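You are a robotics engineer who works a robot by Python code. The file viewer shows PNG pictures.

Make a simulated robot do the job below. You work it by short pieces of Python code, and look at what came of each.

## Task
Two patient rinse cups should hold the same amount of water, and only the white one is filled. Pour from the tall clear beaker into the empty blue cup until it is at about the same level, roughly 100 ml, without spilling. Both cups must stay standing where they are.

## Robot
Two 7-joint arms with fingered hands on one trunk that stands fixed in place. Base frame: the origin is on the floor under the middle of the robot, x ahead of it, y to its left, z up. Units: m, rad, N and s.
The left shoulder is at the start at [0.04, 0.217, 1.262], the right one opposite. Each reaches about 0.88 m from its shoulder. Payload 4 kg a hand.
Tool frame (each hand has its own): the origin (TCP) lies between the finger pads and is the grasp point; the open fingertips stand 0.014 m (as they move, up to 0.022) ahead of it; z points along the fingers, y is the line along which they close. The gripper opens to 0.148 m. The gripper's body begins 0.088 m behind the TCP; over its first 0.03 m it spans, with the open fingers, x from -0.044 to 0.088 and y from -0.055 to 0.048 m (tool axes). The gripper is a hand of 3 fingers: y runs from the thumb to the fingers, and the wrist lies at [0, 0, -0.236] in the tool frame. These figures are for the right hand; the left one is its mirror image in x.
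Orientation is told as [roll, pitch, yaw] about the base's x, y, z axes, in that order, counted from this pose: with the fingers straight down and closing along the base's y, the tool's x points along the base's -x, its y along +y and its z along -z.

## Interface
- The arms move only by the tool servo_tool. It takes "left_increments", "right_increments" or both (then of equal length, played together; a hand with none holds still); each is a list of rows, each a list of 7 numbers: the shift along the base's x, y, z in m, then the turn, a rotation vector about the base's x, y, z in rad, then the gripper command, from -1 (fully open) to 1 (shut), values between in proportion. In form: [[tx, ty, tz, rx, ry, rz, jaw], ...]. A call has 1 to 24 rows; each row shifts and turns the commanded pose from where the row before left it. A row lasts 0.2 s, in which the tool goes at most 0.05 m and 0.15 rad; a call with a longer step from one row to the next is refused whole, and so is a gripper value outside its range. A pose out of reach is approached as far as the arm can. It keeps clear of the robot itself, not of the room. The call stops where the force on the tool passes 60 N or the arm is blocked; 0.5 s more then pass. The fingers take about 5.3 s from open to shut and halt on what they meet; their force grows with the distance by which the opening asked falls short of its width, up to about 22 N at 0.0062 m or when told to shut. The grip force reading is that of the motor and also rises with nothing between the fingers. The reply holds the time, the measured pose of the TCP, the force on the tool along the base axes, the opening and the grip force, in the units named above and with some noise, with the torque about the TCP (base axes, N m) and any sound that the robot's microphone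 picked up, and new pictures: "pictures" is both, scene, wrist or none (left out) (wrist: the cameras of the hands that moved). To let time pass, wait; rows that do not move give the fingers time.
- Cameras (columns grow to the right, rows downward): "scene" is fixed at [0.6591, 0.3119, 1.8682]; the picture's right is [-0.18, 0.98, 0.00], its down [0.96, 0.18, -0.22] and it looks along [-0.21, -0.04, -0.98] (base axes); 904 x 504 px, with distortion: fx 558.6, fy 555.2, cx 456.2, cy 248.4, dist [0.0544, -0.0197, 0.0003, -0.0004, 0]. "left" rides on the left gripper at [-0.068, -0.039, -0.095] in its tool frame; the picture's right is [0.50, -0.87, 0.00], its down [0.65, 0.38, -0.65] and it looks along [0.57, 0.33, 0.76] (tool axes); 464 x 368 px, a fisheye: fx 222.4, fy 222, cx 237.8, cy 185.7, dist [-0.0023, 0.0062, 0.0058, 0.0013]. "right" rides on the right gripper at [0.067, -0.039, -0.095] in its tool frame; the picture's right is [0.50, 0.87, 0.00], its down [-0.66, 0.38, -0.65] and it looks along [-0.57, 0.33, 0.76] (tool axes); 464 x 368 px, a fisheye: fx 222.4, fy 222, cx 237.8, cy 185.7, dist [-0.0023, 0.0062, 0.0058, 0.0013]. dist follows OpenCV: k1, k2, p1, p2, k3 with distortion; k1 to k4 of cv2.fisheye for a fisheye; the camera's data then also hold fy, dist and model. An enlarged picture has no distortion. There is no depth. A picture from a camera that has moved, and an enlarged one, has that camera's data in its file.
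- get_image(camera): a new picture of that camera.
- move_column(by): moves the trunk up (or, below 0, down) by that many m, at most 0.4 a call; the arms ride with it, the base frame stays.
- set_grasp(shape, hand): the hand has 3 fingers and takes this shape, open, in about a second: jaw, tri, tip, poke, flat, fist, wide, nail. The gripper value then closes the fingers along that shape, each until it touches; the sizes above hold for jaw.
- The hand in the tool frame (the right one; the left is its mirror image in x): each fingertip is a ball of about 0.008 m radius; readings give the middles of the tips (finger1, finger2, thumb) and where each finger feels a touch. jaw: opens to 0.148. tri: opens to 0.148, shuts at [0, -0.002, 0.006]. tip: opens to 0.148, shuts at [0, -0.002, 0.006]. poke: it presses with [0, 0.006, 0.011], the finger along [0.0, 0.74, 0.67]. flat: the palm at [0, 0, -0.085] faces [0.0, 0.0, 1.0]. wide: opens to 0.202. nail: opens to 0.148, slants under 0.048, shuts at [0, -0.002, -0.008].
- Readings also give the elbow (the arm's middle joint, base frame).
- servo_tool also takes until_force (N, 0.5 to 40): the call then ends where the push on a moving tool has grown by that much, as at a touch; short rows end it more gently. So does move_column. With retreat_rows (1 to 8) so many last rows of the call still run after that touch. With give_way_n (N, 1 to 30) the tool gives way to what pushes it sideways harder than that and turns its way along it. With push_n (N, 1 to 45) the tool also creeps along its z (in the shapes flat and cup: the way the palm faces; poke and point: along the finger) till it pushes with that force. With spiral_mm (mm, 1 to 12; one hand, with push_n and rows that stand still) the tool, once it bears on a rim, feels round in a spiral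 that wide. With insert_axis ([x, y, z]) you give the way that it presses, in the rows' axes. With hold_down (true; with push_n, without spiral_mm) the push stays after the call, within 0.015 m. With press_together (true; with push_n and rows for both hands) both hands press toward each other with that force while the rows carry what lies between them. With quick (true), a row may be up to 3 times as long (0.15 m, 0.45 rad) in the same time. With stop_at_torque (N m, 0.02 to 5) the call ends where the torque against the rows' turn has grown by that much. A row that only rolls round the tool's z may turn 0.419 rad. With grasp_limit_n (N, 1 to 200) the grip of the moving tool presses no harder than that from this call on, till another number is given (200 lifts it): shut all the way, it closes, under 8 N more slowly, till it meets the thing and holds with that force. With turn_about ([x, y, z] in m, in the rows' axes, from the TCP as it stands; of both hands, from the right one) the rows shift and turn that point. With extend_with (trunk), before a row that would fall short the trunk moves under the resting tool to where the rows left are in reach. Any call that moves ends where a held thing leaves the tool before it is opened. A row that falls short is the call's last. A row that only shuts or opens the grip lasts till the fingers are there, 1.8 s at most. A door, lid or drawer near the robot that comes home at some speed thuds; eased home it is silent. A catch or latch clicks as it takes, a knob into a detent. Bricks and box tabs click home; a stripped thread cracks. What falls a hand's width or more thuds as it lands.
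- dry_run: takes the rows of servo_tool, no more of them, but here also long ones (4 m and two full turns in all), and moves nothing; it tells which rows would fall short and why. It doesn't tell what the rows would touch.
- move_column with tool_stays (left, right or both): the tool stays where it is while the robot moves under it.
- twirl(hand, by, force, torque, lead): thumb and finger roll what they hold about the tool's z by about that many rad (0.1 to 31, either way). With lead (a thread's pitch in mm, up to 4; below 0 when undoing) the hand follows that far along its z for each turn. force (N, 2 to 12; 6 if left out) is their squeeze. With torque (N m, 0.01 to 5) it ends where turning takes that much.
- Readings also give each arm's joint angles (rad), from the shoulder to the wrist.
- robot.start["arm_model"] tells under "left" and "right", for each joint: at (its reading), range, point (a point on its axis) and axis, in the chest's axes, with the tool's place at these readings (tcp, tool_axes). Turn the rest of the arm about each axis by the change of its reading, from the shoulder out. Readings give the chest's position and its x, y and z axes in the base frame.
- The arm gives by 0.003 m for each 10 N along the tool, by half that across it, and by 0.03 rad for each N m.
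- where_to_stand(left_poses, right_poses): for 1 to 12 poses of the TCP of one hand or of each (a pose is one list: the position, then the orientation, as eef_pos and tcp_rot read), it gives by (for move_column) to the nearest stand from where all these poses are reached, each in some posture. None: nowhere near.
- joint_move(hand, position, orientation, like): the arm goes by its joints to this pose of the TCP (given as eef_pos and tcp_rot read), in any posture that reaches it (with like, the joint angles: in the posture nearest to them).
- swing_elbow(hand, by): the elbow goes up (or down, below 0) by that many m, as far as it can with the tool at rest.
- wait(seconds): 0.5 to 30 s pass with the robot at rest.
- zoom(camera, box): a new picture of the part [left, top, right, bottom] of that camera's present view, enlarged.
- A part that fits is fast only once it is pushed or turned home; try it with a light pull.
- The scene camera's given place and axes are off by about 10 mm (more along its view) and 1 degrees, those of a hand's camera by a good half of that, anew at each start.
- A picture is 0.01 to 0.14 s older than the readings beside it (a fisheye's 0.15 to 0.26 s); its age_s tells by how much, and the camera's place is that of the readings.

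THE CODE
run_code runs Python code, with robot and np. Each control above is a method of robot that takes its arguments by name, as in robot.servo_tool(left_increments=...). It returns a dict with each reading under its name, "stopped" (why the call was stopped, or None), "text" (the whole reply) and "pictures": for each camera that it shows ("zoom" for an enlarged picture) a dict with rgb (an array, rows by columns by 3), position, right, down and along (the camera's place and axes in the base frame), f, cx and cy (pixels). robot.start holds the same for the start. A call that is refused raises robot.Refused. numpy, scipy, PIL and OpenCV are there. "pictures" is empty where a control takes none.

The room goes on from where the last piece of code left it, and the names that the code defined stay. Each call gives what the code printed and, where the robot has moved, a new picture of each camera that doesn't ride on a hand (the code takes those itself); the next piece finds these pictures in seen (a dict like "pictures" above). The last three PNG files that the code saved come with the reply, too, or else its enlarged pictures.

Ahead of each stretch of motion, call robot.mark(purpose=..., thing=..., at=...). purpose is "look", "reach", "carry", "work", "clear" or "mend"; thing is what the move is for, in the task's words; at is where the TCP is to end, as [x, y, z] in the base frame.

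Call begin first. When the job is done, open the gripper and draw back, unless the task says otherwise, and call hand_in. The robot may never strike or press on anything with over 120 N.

Request:
begin()

```text
The code runs in /workdir/runs/start0.
t: 0.0
left_eef_pos: [0.3529, 0.3857, 1.2397]
left_tcp_rot: [-0.002, 0.001, 0.002]
left_contact_force: [-0.1, 0.3, 0.1]
left_torque: [-0.02, 0.0, 0.01]
left_grip_width: 0.148
left_grip_force: 0.1
left_shape: jaw
left_fingertips: [[-0.0709, 0.0408, 0.0064], [0.0706, 0.0409, 0.0064], [0.0005, -0.0829, 0.0055]]
left_joint angles: [-0.168, 2.152, 0.45, 1.97, -1.555, 1.883, -1.595]
left_elbow: [0.1035, 0.5148, 1.4665]
right_eef_pos: [0.3843, 0.0058, 1.2901]
right_tcp_rot: [0.0, 0.002, 0.0]
right_contact_force: [0.0, 0.8, 0.1]
right_torque: [-0.01, -0.01, 0.02]
right_grip_width: 0.148
right_grip_force: 0.1
right_shape: jaw
right_fingertips: [[0.0709, 0.0406, 0.0058], [-0.0708, 0.0412, 0.0062], [0.0001, -0.0822, 0.0063]]
right_joint angles: [2.375, 0.209, -1.763, 1.656, -1.375, 1.847, 2.335]
right_elbow: [0.2976, -0.2638, 1.5194]
trunk travel left (down, up): [-0.432, 0.074]
chest position: [0.0046, 0.0014, 1.2602]
chest axes: [[1.0, 0.0004, -0.0034], [-0.0004, 1.0, -0.0017], [0.0034, 0.0017, 1.0]]
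at 0 s; pictures: scene
```

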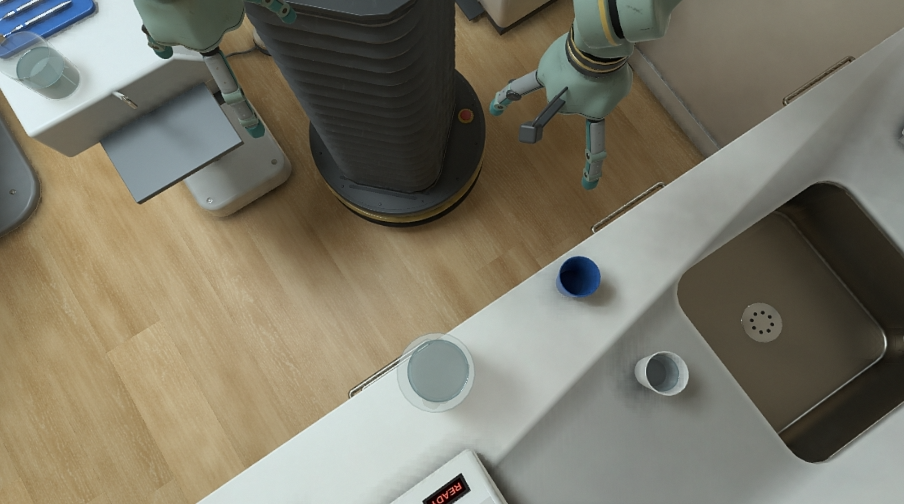

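```python
from PIL import Image
import json
print(robot.start.keys())
print(robot.start['arm_model'])
print({k:v for k,v in robot.start['pictures']['scene'].items() if k!='rgb'})
def save(p,n): Image.fromarray(np.asarray(p['rgb']).astype(np.uint8)).save(n)
z1=robot.zoom(camera='scene',box=[377,312,497,432])['pictures']['zoom']
z2=robot.zoom(camera='scene',box=[530,235,710,415])['pictures']['zoom']
z3=robot.zoom(camera='scene',box=[0,0,150,150])['pictures']['zoom']
print({k:v for k,v in z1.items() if k!='rgb'}, z1['rgb'].shape)
save(z1,'z1.png');save(z2,'z2.png');save(z3,'z3.png')
```

```text
dict_keys(['stopped', 'text', 't', 'left_eef_pos', 'left_tcp_rot', 'left_contact_force', 'left_torque', 'left_grip_width', 'left_grip_force', 'left_shape', 'left_fingertips', 'left_joint angles', 'left_elbow', 'right_eef_pos', 'right_tcp_rot', 'right_contact_force', 'right_torque', 'right_grip_width', 'right_grip_force', 'right_shape', 'right_fingertips', 'right_joint angles', 'right_elbow', 'trunk travel left (down, up)', 'chest position', 'chest axes', 'pictures', 'arm_model'])
{'left': {'at': [-0.16668, 2.15286, 0.45047, 1.9703, -1.55474, 1.88304, -1.59471], 'range': [[-1.15192, 2.96706], [-0.40143, 2.56563], [-2.56563, 2.56563], [0.03491, 2.51327], [-2.86234, 2.86234], [-2.86234, 2.86234], [-3.00197, 3.00197]], 'point': [[0.0357, 0.1443, 0.0012], [0.0357, 0.2144, 0.0013], [0.0455, 0.3059, 0.0609], [0.0968, 0.512, 0.2063], [0.1849, 0.4838, 0.2224], [0.3432, 0.3808, 0.2194], [0.3435, 0.3809, 0.1644]], 'axis': [[0.0, -1.0, -0.0017], [0.9867, 0.0003, -0.1626], [-0.0894, -0.8345, -0.5438], [0.3074, 0.4962, -0.812], [-0.838, 0.5454, 0.016], [-0.0246, 0.8645, 0.502], [-0.006, -0.0022, 1.0]], 'slides': [False, False, False, False, False, False, False], 'tcp': [0.3446, 0.3813, -0.0163],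 'tool_axes': [[-1.0, -0.0009, -0.006], [-0.001, 1.0, 0.0022], [0.006, 0.0022, -1.0]]}, 'right': {'at': [2.37504, 0.20979, -1.76191, 1.65632, -1.37497, 1.84603, 2.3356], 'range': [[-1.15192, 2.96706], [-0.40143, 2.56563], [-2.56563, 2.56563], [0.03491, 2.51327], [-2.86234, 2.86234], [-2.86234, 2.86234], [-3.00197, 3.00197]], 'point': [[0.0357, -0.1485, 0.0007], [0.0357, -0.2187, 0.0006], [0.1098, -0.2416, 0.078], [0.291, -0.2663, 0.2591], [0.3315, -0.1835, 0.2766], [0.3731, 0.0006, 0.2686], [0.3733, 0.0008, 0.2136]], 'axis': [[0.0, -1.0, -0.0017], [0.7226, 0.0012, -0.6912], [0.6761, -0.2094, 0.7065], [-0.6821, 0.1846, 0.7075], [0.2198, 0.9746, -0.0424], [-0.5974, 0.6261, -0.5011], [0.0047, 0.003, -1.0]], 'slides': [False, False, False, False, False, False, False], 'tcp': [0.3742, 0.0013, 0.0329], 'tool_axes': [[-1.0, -0.0002, -0.0047], [-0.0002, 1.0, 0.003], [0.0047, 0.003, -1.0]]}}
{'position': array([0.6591, 0.3119, 1.8682]), 'right': array([-0.1827,  0.9832,  0.    ]), 'down': array([ 0.9597,  0.1784, -0.2171]), 'along': array([-0.2135, -0.0397, -0.9761]), 'f': 558.6, 'cx': 456.2, 'cy': 248.4, 'fy': 555.2, 'dist': array([ 0.0544, -0.0197,  0.0003, -0.0004,  0.    ]), 'model': 'radial', 'age_s': 0.13}
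{'position': array([0.6591, 0.3119, 1.8682]), 'right': array([-0.1827,  0.9832,  0.    ]), 'down': array([ 0.9597,  0.1784, -0.2171]), 'along': array([-0.2135, -0.0397, -0.9761]), 'f': 2362.7, 'cx': 532.8, 'cy': -270.3, 'age_s': 0.13} (506, 904, 3)
at 0 s; pictures: z1.png, z2.png, z3.png
```

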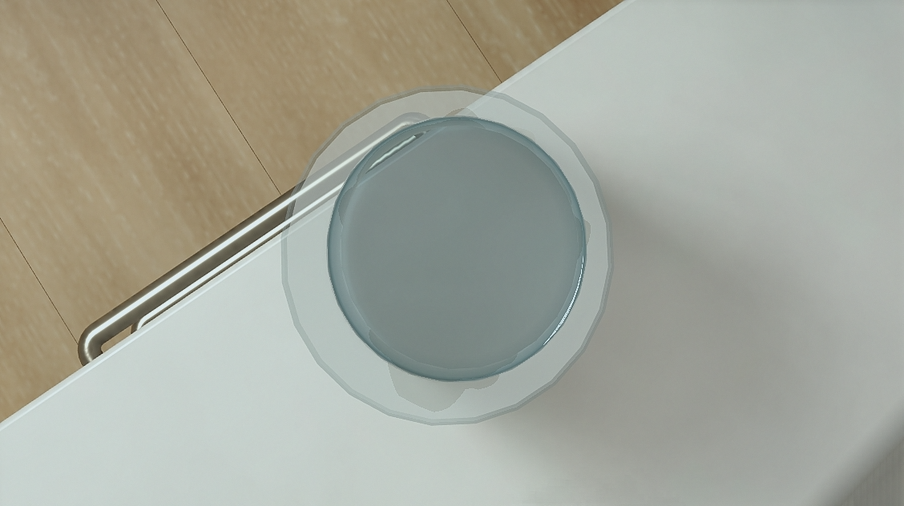

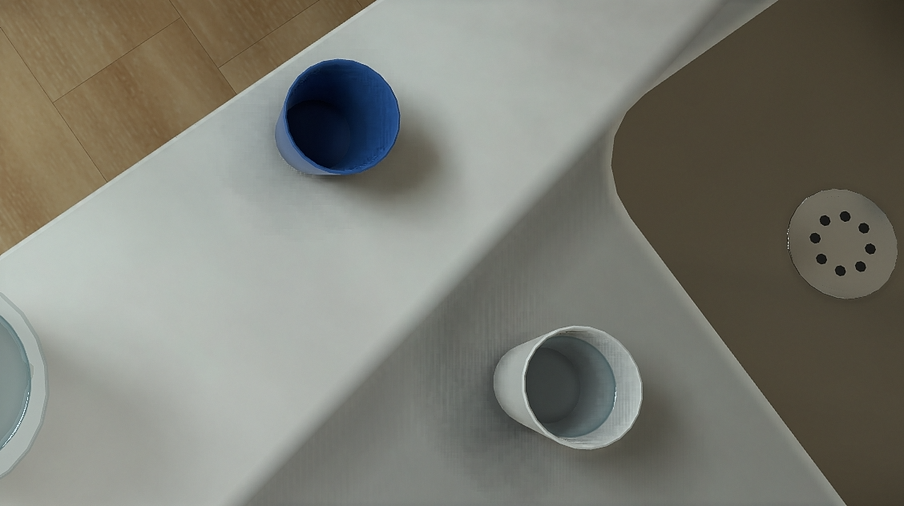

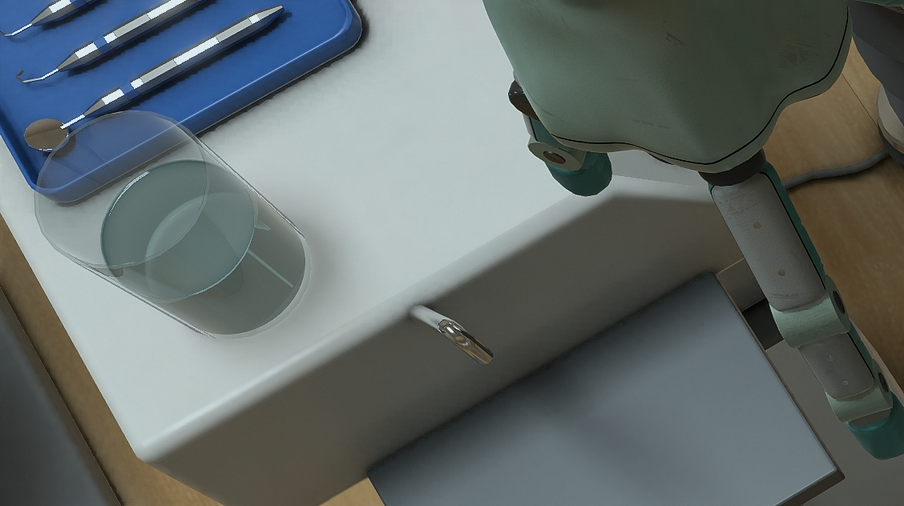

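```python
L0=robot.get_image(camera='left')['pictures']['left']
R0=robot.get_image(camera='right')['pictures']['right']
S0=robot.get_image(camera='scene')['pictures']['scene']
print({k:v for k,v in L0.items() if k!='rgb'})
print({k:v for k,v in R0.items() if k!='rgb'})
def save(p,n,s=1):
    im=Image.fromarray(np.asarray(p['rgb']).astype(np.uint8))
    if s!=1: im=im.resize((int(im.width*s),int(im.height*s)),Image.LANCZOS)
    im.save(n)
save(L0,'L0.png',2);save(R0,'R0.png',2);save(S0,'S0.png',2)
```

```text
{'position': array([0.4204, 0.3454, 1.3356]), 'right': array([-0.501 , -0.8655,  0.0029]), 'down': array([-0.6547,  0.3812,  0.6528]), 'along': array([-0.5661,  0.3251, -0.7576]), 'f': 222.4, 'cx': 237.8, 'cy': 185.7, 'fy': 222.0, 'dist': array([-0.0023,  0.0062,  0.0058,  0.0013]), 'model': 'fisheye', 'age_s': 0.25}
{'position': array([ 0.316 , -0.0308,  1.3864]), 'right': array([-5.009e-01,  8.655e-01, -2.000e-04]), 'down': array([0.6571, 0.3804, 0.6508]), 'along': array([ 0.5634,  0.3259, -0.7592]), 'f': 222.4, 'cx': 237.8, 'cy': 185.7, 'fy': 222.0, 'dist': array([-0.0023,  0.0062,  0.0058,  0.0013]), 'model': 'fisheye', 'age_s': 0.169}
at 0 s; pictures: L0.png, R0.png, S0.png
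```

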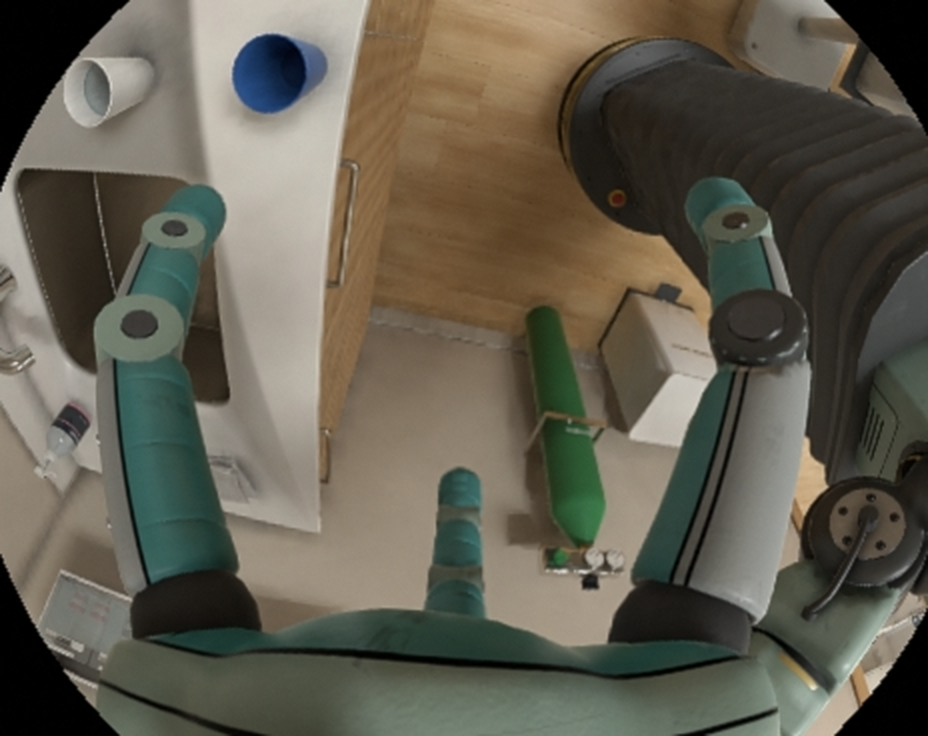

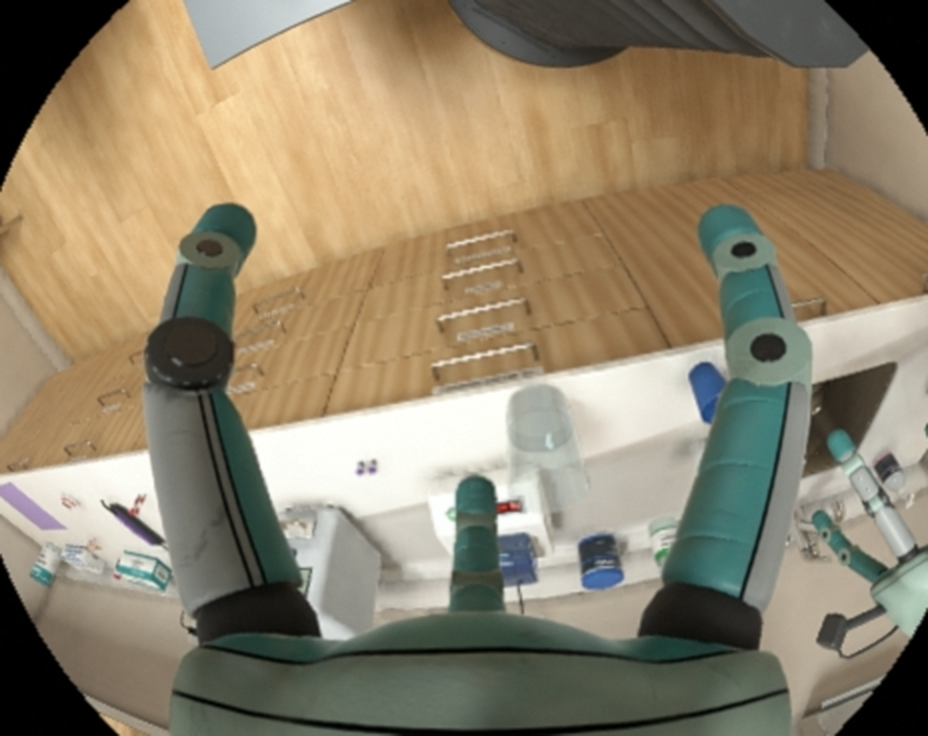

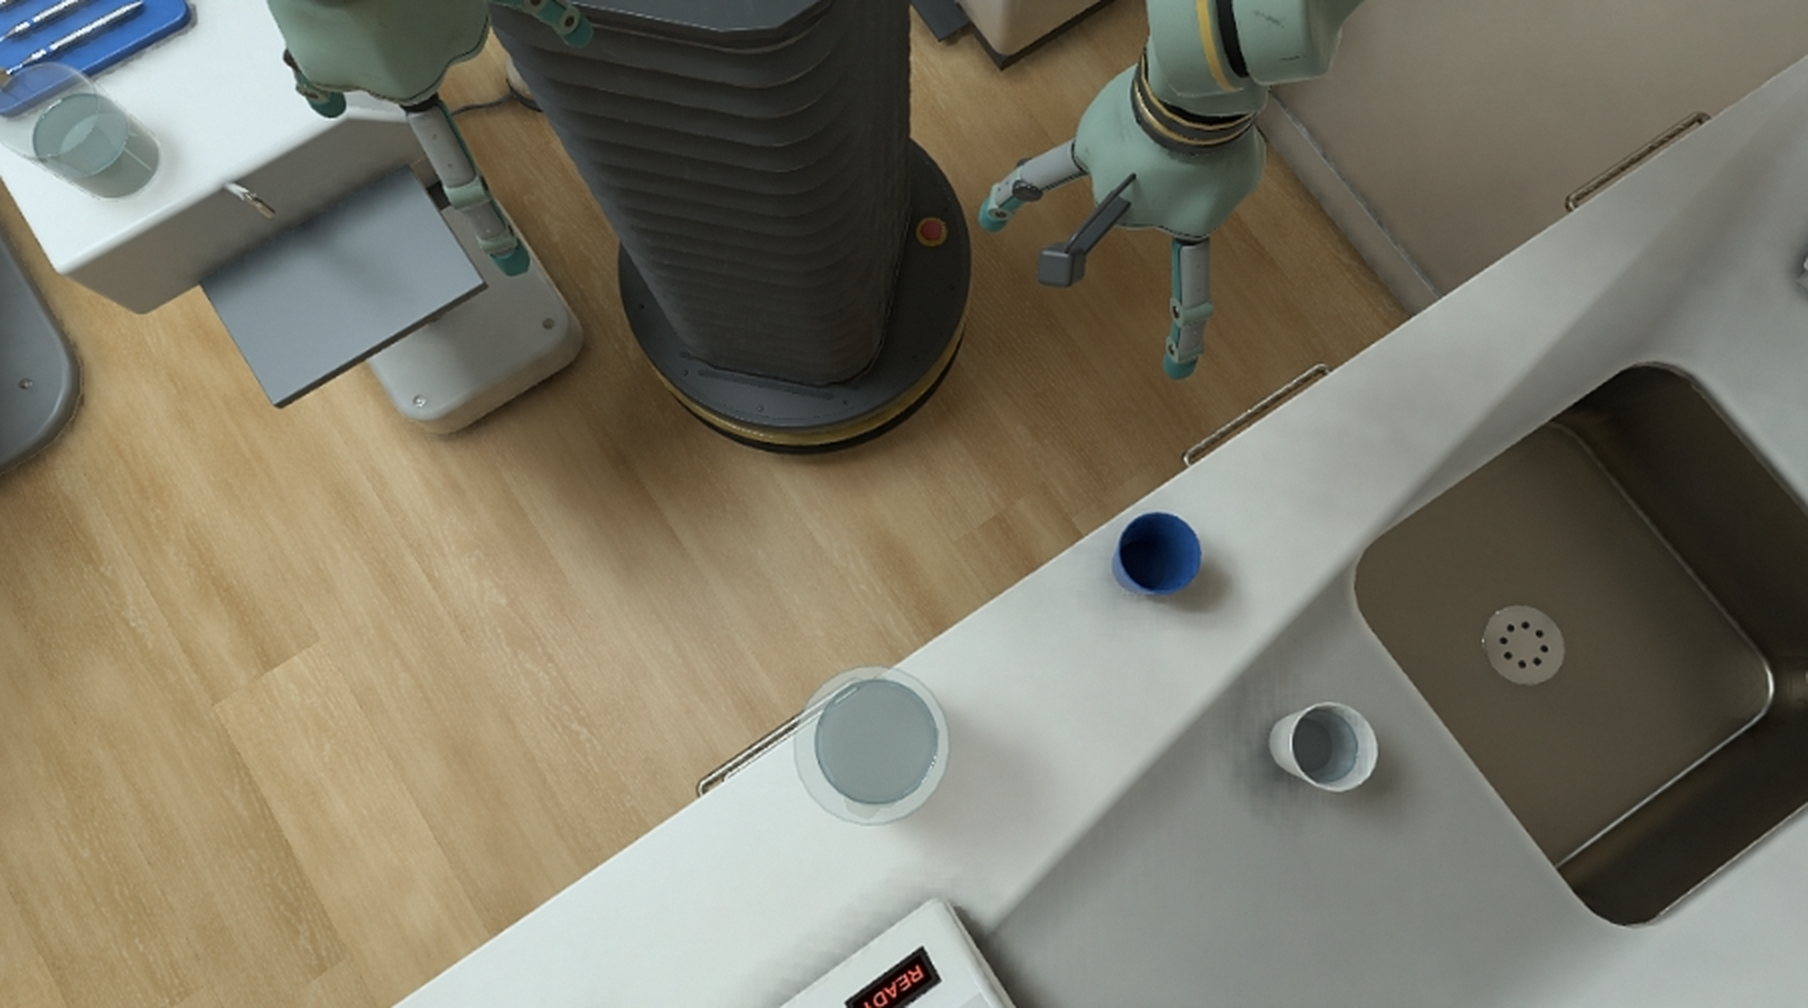

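```python
import cv2
def meta(p): return {k:v for k,v in p.items() if k!='rgb'}
zRb=robot.zoom(camera='right',box=[225,182,325,262])['pictures']['zoom']
zLb=robot.zoom(camera='left',box=[102,6,178,66])['pictures']['zoom']
zLw=robot.zoom(camera='left',box=[17,15,93,75])['pictures']['zoom']
for p in (zRb,zLb,zLw): print(meta(p),p['rgb'].shape)
save(zRb,'a.png',2);save(zLb,'b.png',2);save(zLw,'c.png',2)
```

```text
{'position': array([ 0.316 , -0.0308,  1.3864]), 'right': array([-5.009e-01,  8.655e-01, -2.000e-04]), 'down': array([0.6571, 0.3804, 0.6508]), 'along': array([ 0.5634,  0.3259, -0.7592]), 'f': 943.6, 'cx': 56.4, 'cy': 61.6, 'age_s': 0.169} (464, 464, 3)
{'position': array([0.4204, 0.3454, 1.3356]), 'right': array([-0.501 , -0.8655,  0.0029]), 'down': array([-0.6547,  0.3812,  0.6528]), 'along': array([-0.5661,  0.3251, -0.7576]), 'f': 728.4, 'cx': 687.2, 'cy': 911.7, 'age_s': 0.25} (464, 464, 3)
{'position': array([0.4204, 0.3454, 1.3356]), 'right': array([-0.501 , -0.8655,  0.0029]), 'down': array([-0.6547,  0.3812,  0.6528]), 'along': array([-0.5661,  0.3251, -0.7576]), 'f': 310.1, 'cx': 664.9, 'cy': 664.9, 'age_s': 0.25} (464, 464, 3)
at 0 s; pictures: a.png, b.png, c.png
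```

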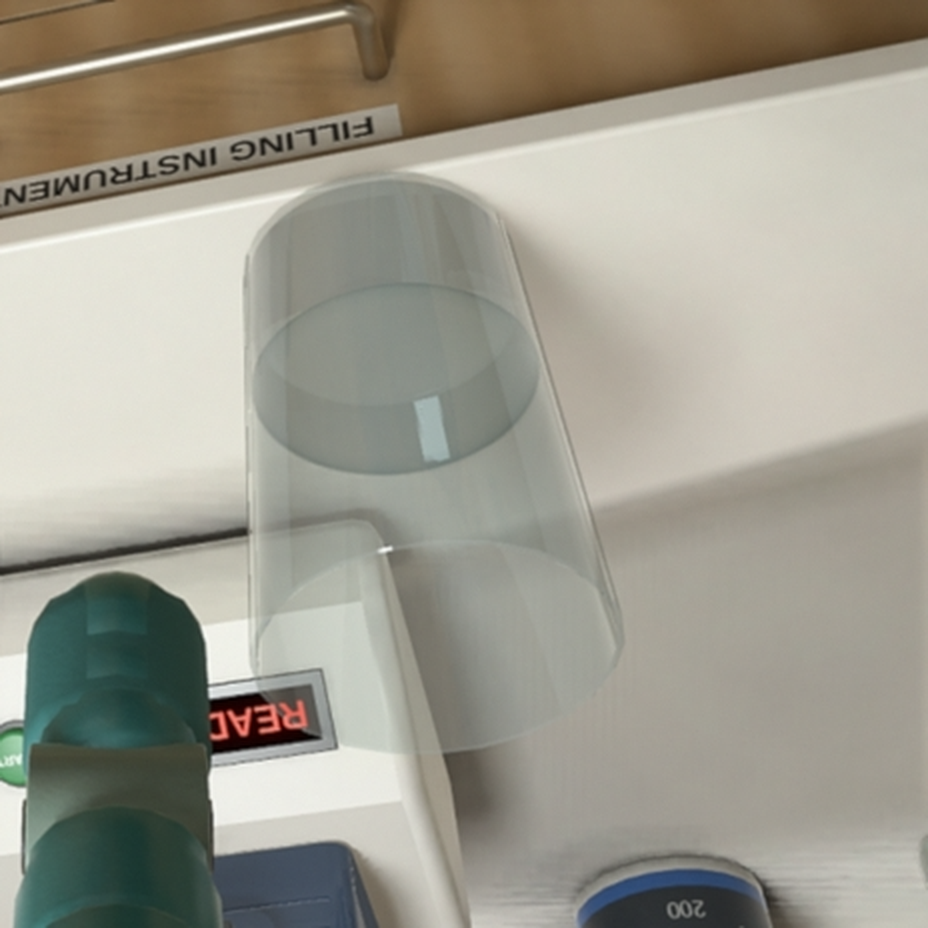

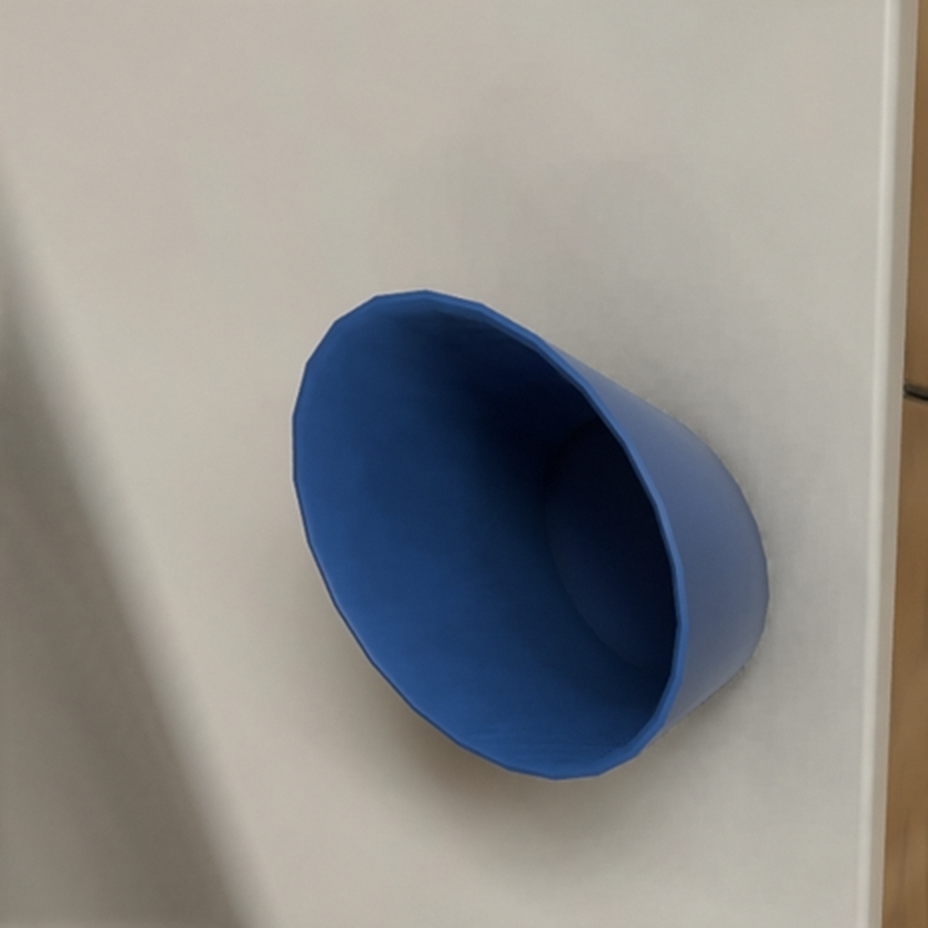

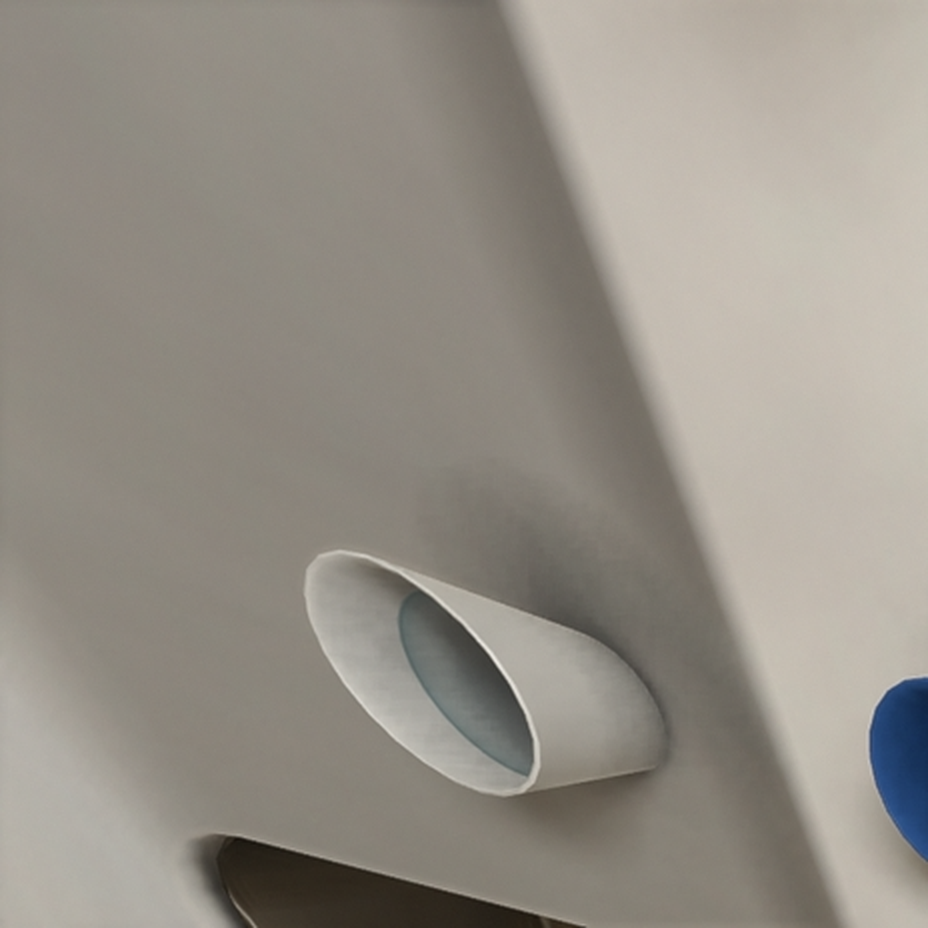

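```python
zSb=robot.zoom(camera='scene',box=[362,330,512,414])['pictures']['zoom']
zSu=robot.zoom(camera='scene',box=[504,235,654,319])['pictures']['zoom']
zSw=robot.zoom(camera='scene',box=[587,331,737,415])['pictures']['zoom']
for p in (zSb,zSu,zSw): print(meta(p),p['rgb'].shape)
def savec(p,n,box,s=2,gam=1):
    a=np.asarray(p['rgb']).astype(float)/255
    a=(a**gam*255).astype(np.uint8)
    im=Image.fromarray(a).crop(box)
    im=im.resize((int(im.width*s),int(im.height*s)),Image.LANCZOS); im.save(n)
savec(zSb,'a.png',(200,0,706,506));savec(zSu,'b.png',(200,0,706,506),gam=.6);savec(zSw,'c.png',(200,0,706,506))
```

```text
{'position': array([0.6591, 0.3119, 1.8682]), 'right': array([-0.1827,  0.9832,  0.    ]), 'down': array([ 0.9597,  0.1784, -0.2171]), 'along': array([-0.2135, -0.0397, -0.9761]), 'f': 3371.8, 'cx': 567.1, 'cy': -494.3, 'age_s': 0.13} (506, 904, 3)
{'position': array([0.6591, 0.3119, 1.8682]), 'right': array([-0.1827,  0.9832,  0.    ]), 'down': array([ 0.9597,  0.1784, -0.2171]), 'along': array([-0.2135, -0.0397, -0.9761]), 'f': 3352.3, 'cx': -281.3, 'cy': 80.7, 'age_s': 0.13} (506, 904, 3)
{'position': array([0.6591, 0.3119, 1.8682]), 'right': array([-0.1827,  0.9832,  0.    ]), 'down': array([ 0.9597,  0.1784, -0.2171]), 'along': array([-0.2135, -0.0397, -0.9761]), 'f': 3355.6, 'cx': -771.0, 'cy': -493.0, 'age_s': 0.13} (506, 904, 3)
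at 0 s; pictures: a.png, b.png, c.png
```

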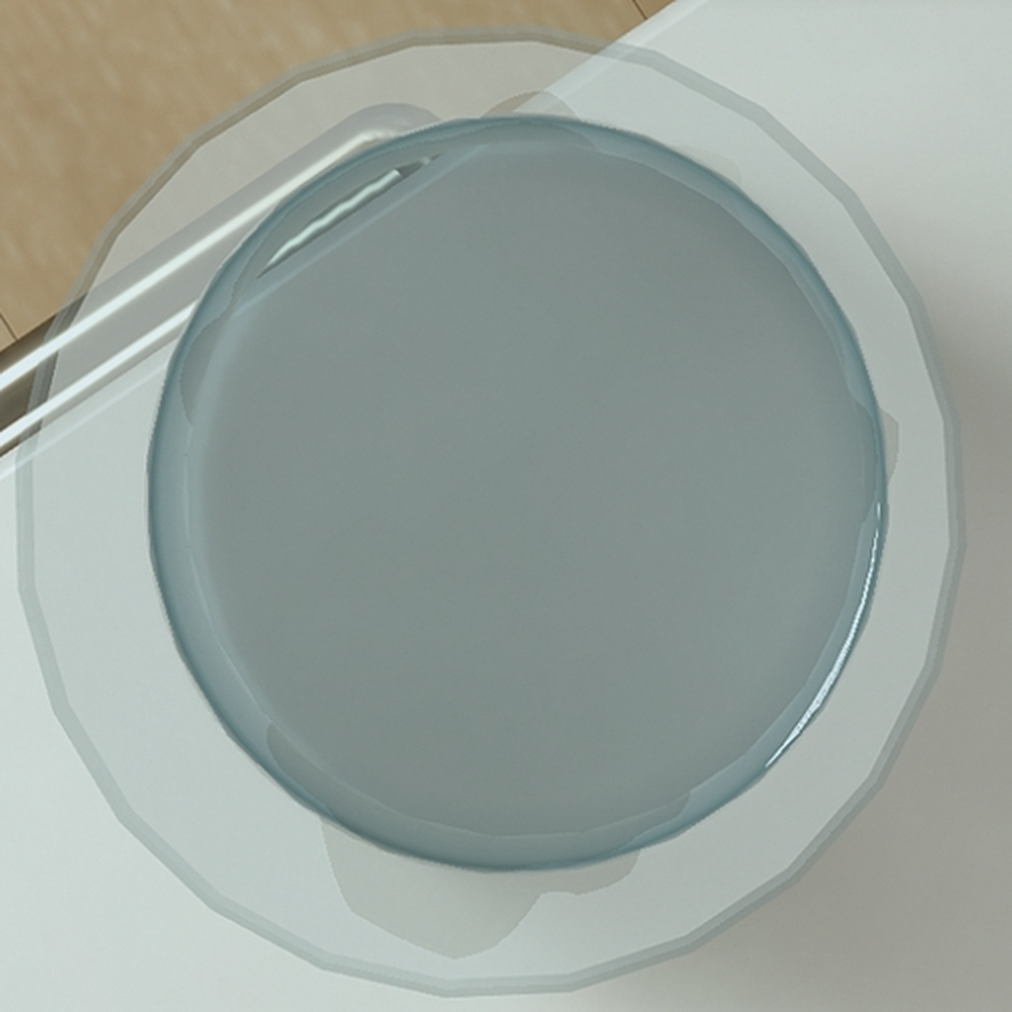

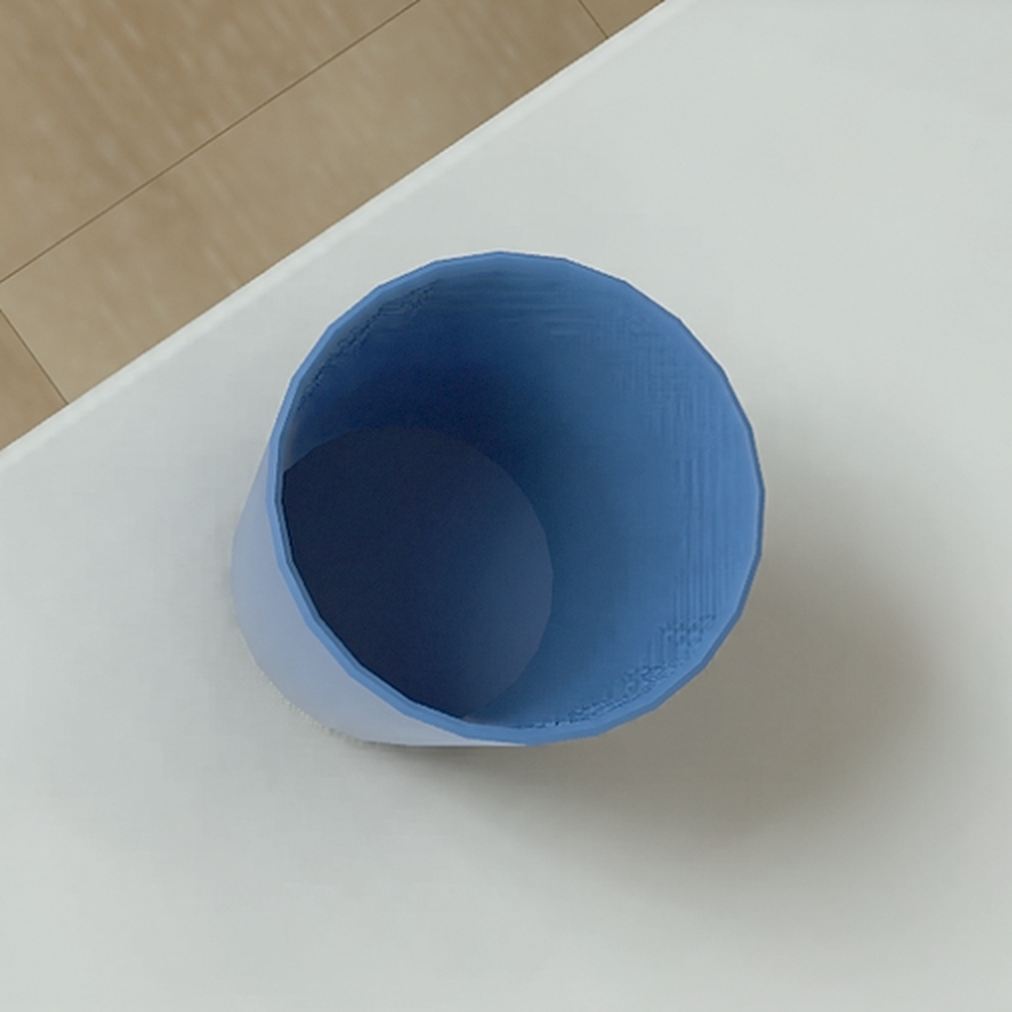

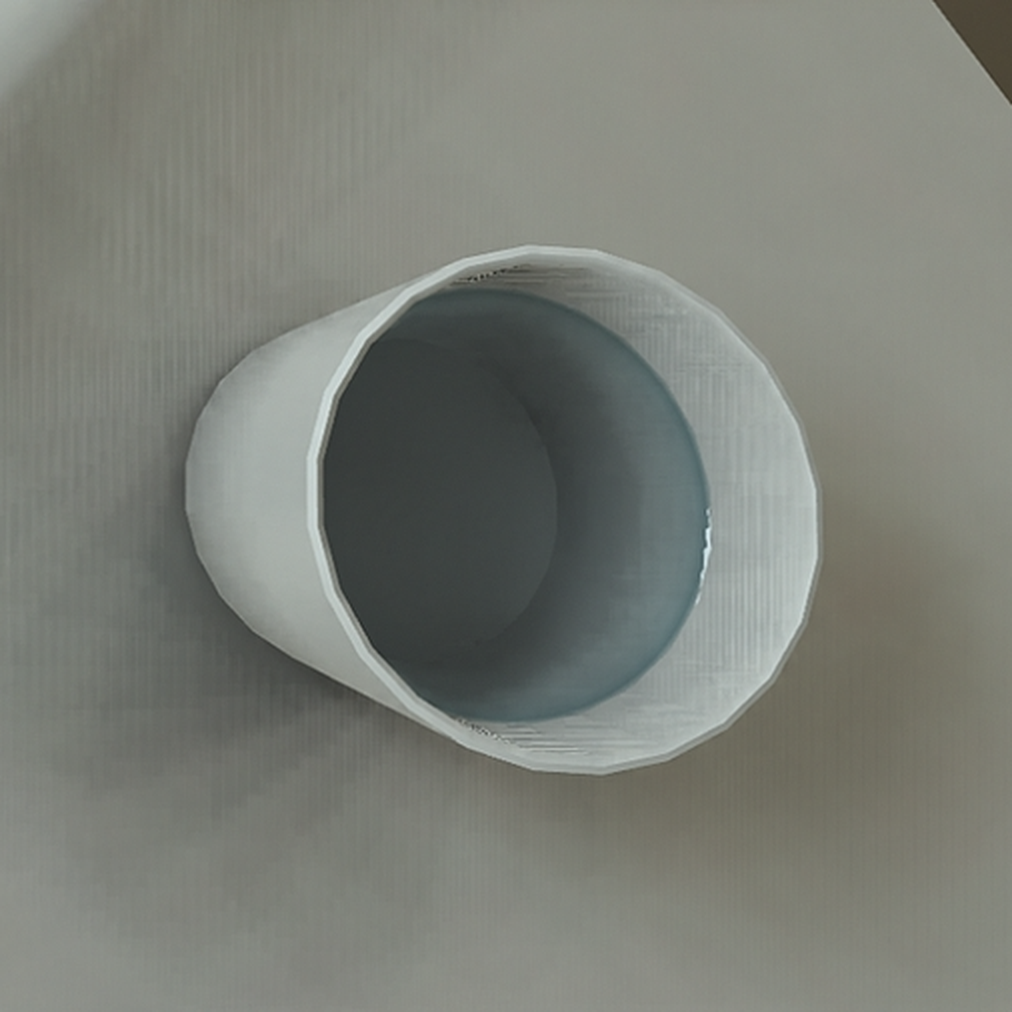

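```python
from scipy.spatial.transform import Rotation as Rot
from PIL import ImageDraw
R0m=np.diag([-1.,1,-1])
def Rof(rpy): return Rot.from_euler('xyz',rpy).as_matrix()@R0m
def rpyof(R): return Rot.from_matrix(R@R0m.T).as_euler('xyz')
def camR(p):
    M=np.array([p['right'],p['down'],p['along']]).T
    u,s,vt=np.linalg.svd(M); return u@vt
def proj(p,X,d=None):
    Rm=camR(p); c=np.array(p['position'])
    if d is not None:
        c=c+Rm@d[:3]; Rm=Rm@Rot.from_rotvec(d[3:6]).as_matrix()
    Y=(np.atleast_2d(X)-c)@Rm
    f=p['f'];fy=p.get('fy',f)
    m=p.get('model')
    if m=='fisheye':
        r=np.hypot(Y[:,0],Y[:,1]);th=np.arctan2(r,Y[:,2]);k=p['dist']
        td=th*(1+k[0]*th**2+k[1]*th**4+k[2]*th**6+k[3]*th**8)
        x=Y[:,0]/r*td;y=Y[:,1]/r*td
    else:
        x=Y[:,0]/Y[:,2];y=Y[:,1]/Y[:,2]
        if m=='radial':
            k=p['dist'];r2=x*x+y*y;g=1+k[0]*r2+k[1]*r2**2+k[4]*r2**3
            x,y=x*g+2*k[2]*x*y+k[3]*(r2+2*x*x),y*g+k[2]*(r2+2*y*y)+2*k[3]*x*y
    return np.c_[f*x+p['cx'],fy*y+p['cy']]
st=robot.start
def tips(r,h): return np.array(r[h+'_eef_pos'])+np.array(r[h+'_fingertips'])@Rof(r[h+'_tcp_rot']).T
TL=tips(st,'left');TR=tips(st,'right')
print(TL,TR,proj(S0,TL),proj(S0,TR))
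zS1=robot.zoom(camera='scene',box=[460,95,640,196])['pictures']['zoom']
zS2=robot.zoom(camera='scene',box=[100,0,350,140])['pictures']['zoom']
zR1=robot.zoom(camera='right',box=[385,200,455,280])['pictures']['zoom']
def ov(p,n,pts=(),curves=(),s=2,d=None,box=None,gam=1,balls=()):
    a=((np.asarray(p['rgb']).astype(float)/255)**gam*255).astype(np.uint8)
    im=Image.fromarray(a)
    o=np.zeros(2)
    if box: im=im.crop(box); o=np.array(box[:2])
    im=im.resize((int(im.width*s),int(im.height*s)),Image.LANCZOS);D=ImageDraw.Draw(im)
    T=lambda X:(proj(p,X,d)-o+.5)*s-.5
    for X in pts:
        u=T(X)[0];D.line([u[0]-5,u[1],u[0]+5,u[1]],fill='red');D.line([u[0],u[1]-5,u[0],u[1]+5],fill='red')
    cs=list(curves)
    for X in balls:
        v=X-p['position'];v/=np.linalg.norm(v);a_=np.cross(v,[0.3,0.5,0.1]);a_/=np.linalg.norm(a_);b_=np.cross(v,a_)
        t=np.linspace(0,6.283,40)[:,None];cs.append(X+0.008*(np.cos(t)*a_+np.sin(t)*b_))
    for C in cs:
        for u in T(C): D.ellipse([u[0]-1,u[1]-1,u[0]+1,u[1]+1],fill='red')
    im.save(n)
ov(zS1,'a.png',TL,balls=TL);ov(zS2,'b.png',TR,balls=TR);ov(zR1,'c.png',TL,balls=TL)
```

```text
[[0.42371177 0.42662882 1.23314752]
 [0.28221192 0.42644582 1.23328882]
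 [0.35256049 0.30278832 1.23436631]] [[ 0.31338854  0.0464      1.28444181]
 [ 0.45508746  0.047       1.28375841]
 [ 0.3841874  -0.0764      1.28380021]] [[587.37045365 191.8858158 ]
 [602.98814137  84.87141266]
 [494.70121785 119.73443522]] [[285.17774293  31.67963437]
 [254.88159226 144.30999455]
 [163.76769682  67.73114986]]
at 0 s; pictures: a.png, b.png, c.png
```

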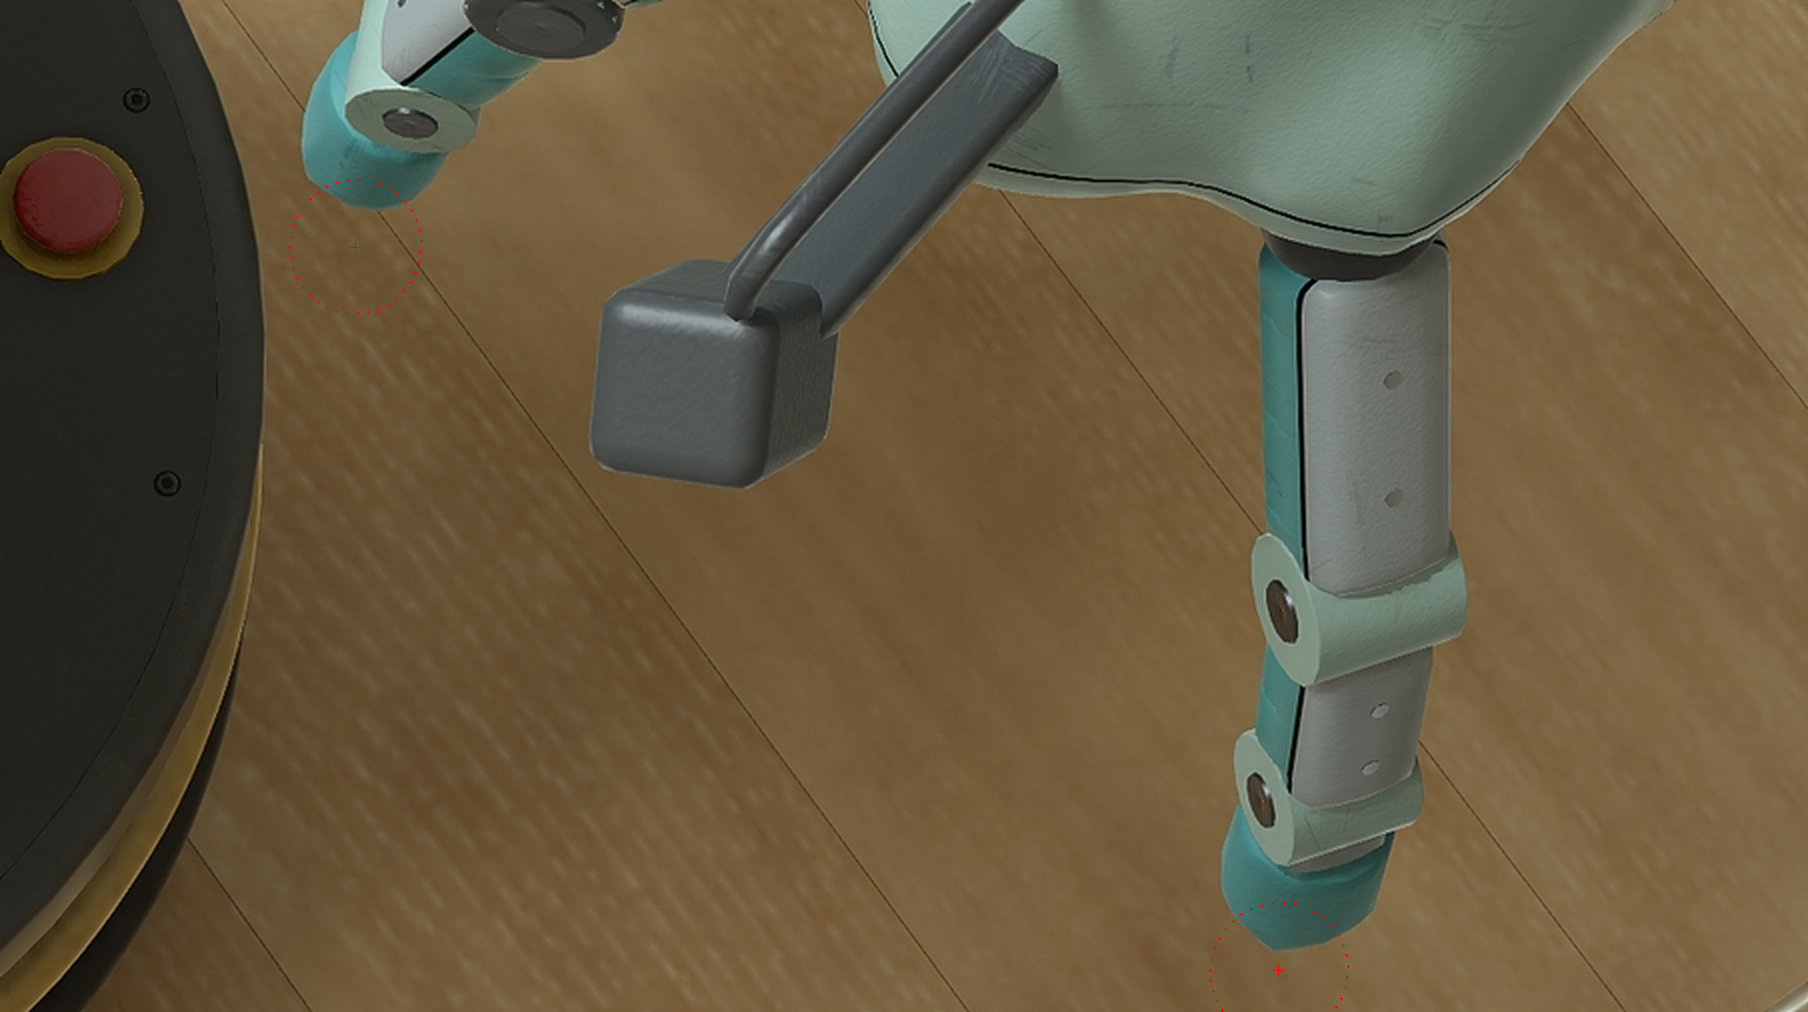

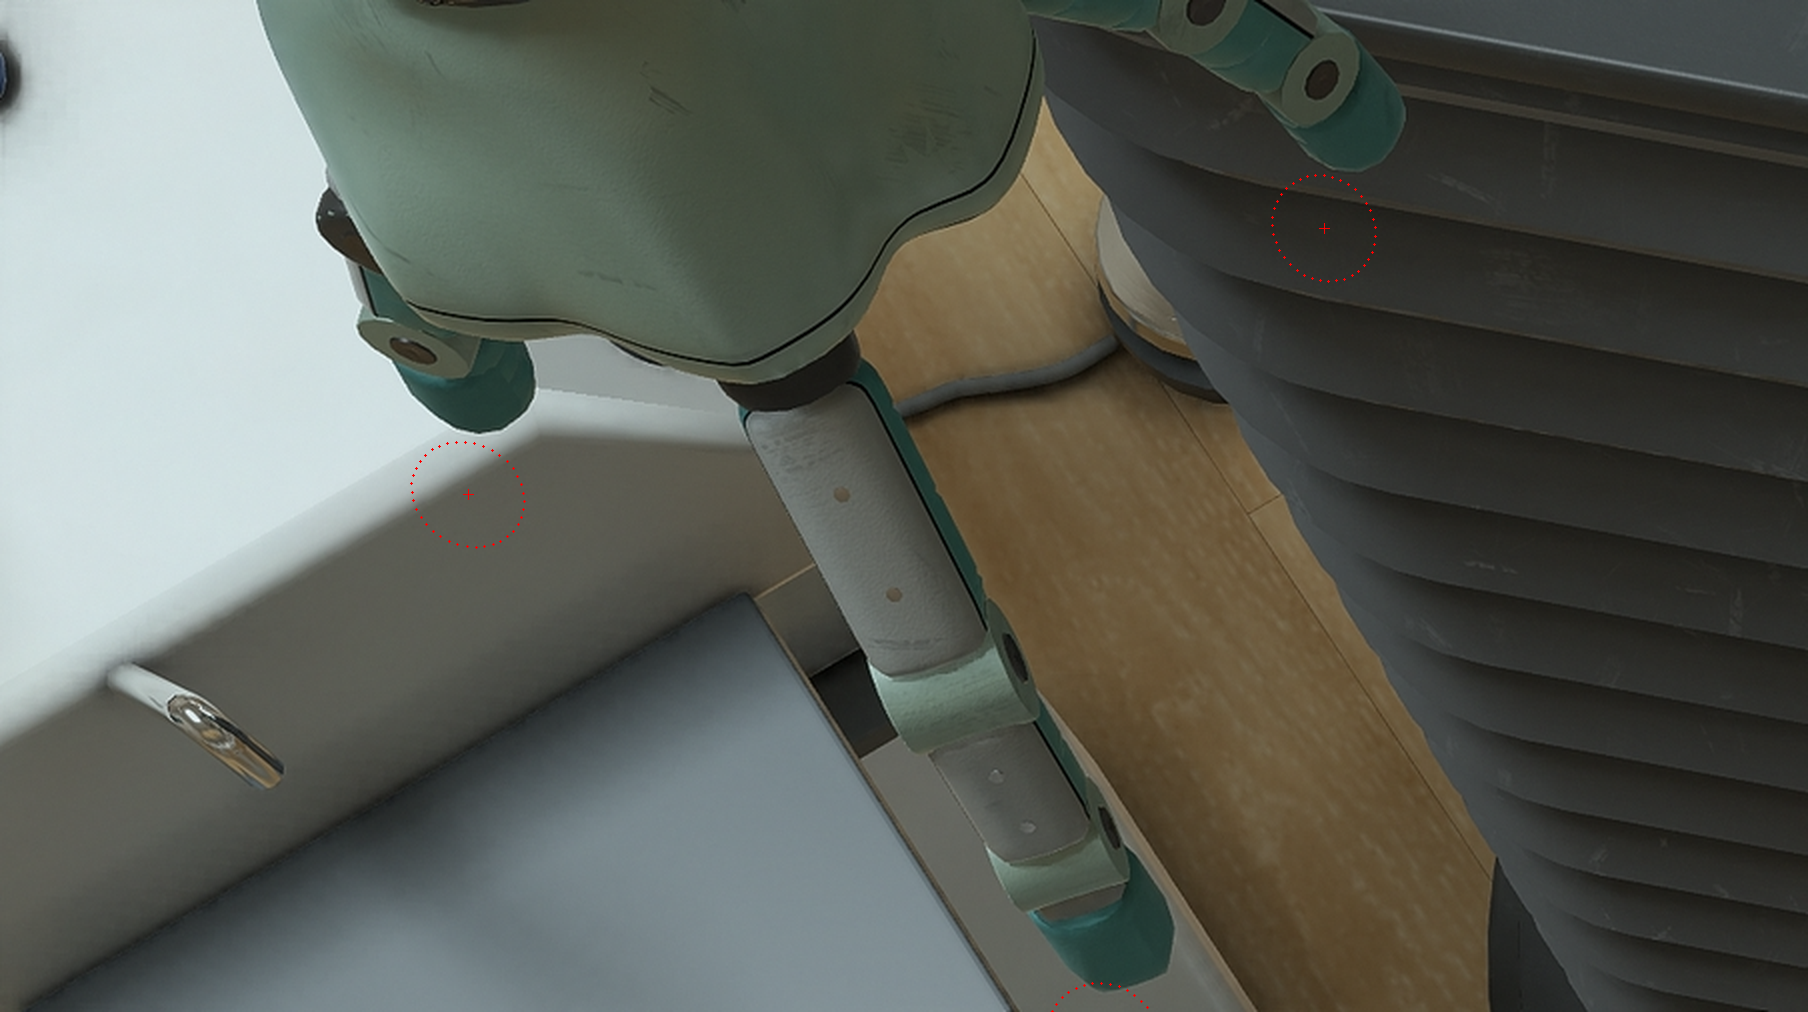

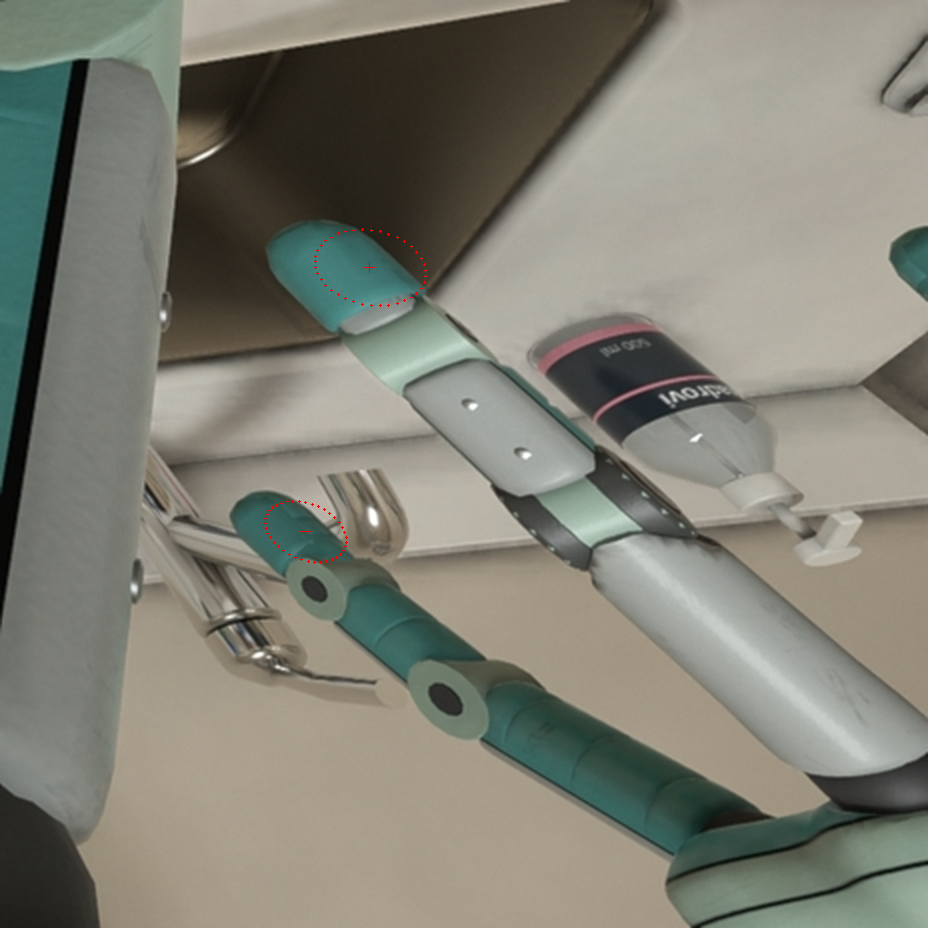

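```python
ZT={}
for h,T,P in (('left',TL,L0),('right',TR,R0)):
    ims=[]
    for i,u in enumerate(proj(P,T)):
        z=robot.zoom(camera=h,box=[int(u[0]-38),int(u[1]-38),int(u[0]+38),int(u[1]+38)])['pictures']['zoom']
        ZT[h,i]=z; ov(z,'t.png',[T[i]],balls=[T[i]],s=1); ims.append(np.array(Image.open('t.png')))
        print(h,i,proj(z,T[i]))
    Image.fromarray(np.hstack(ims)).save(h+'.png')
zR2=robot.zoom(camera='right',box=[315,158,391,234])['pictures']['zoom']
save(zR2,'c.png',2)
```

```text
left 0 [[281.55332648 269.18013336]]
left 1 [[234.9380688  218.17583212]]
left 2 [[188.44731303 266.23608328]]
right 0 [[191.17461648 266.24702759]]
right 1 [[233.19091789 216.42067579]]
right 2 [[280.55003192 269.02585211]]
at 0 s; pictures: t.png, right.png, c.png
```

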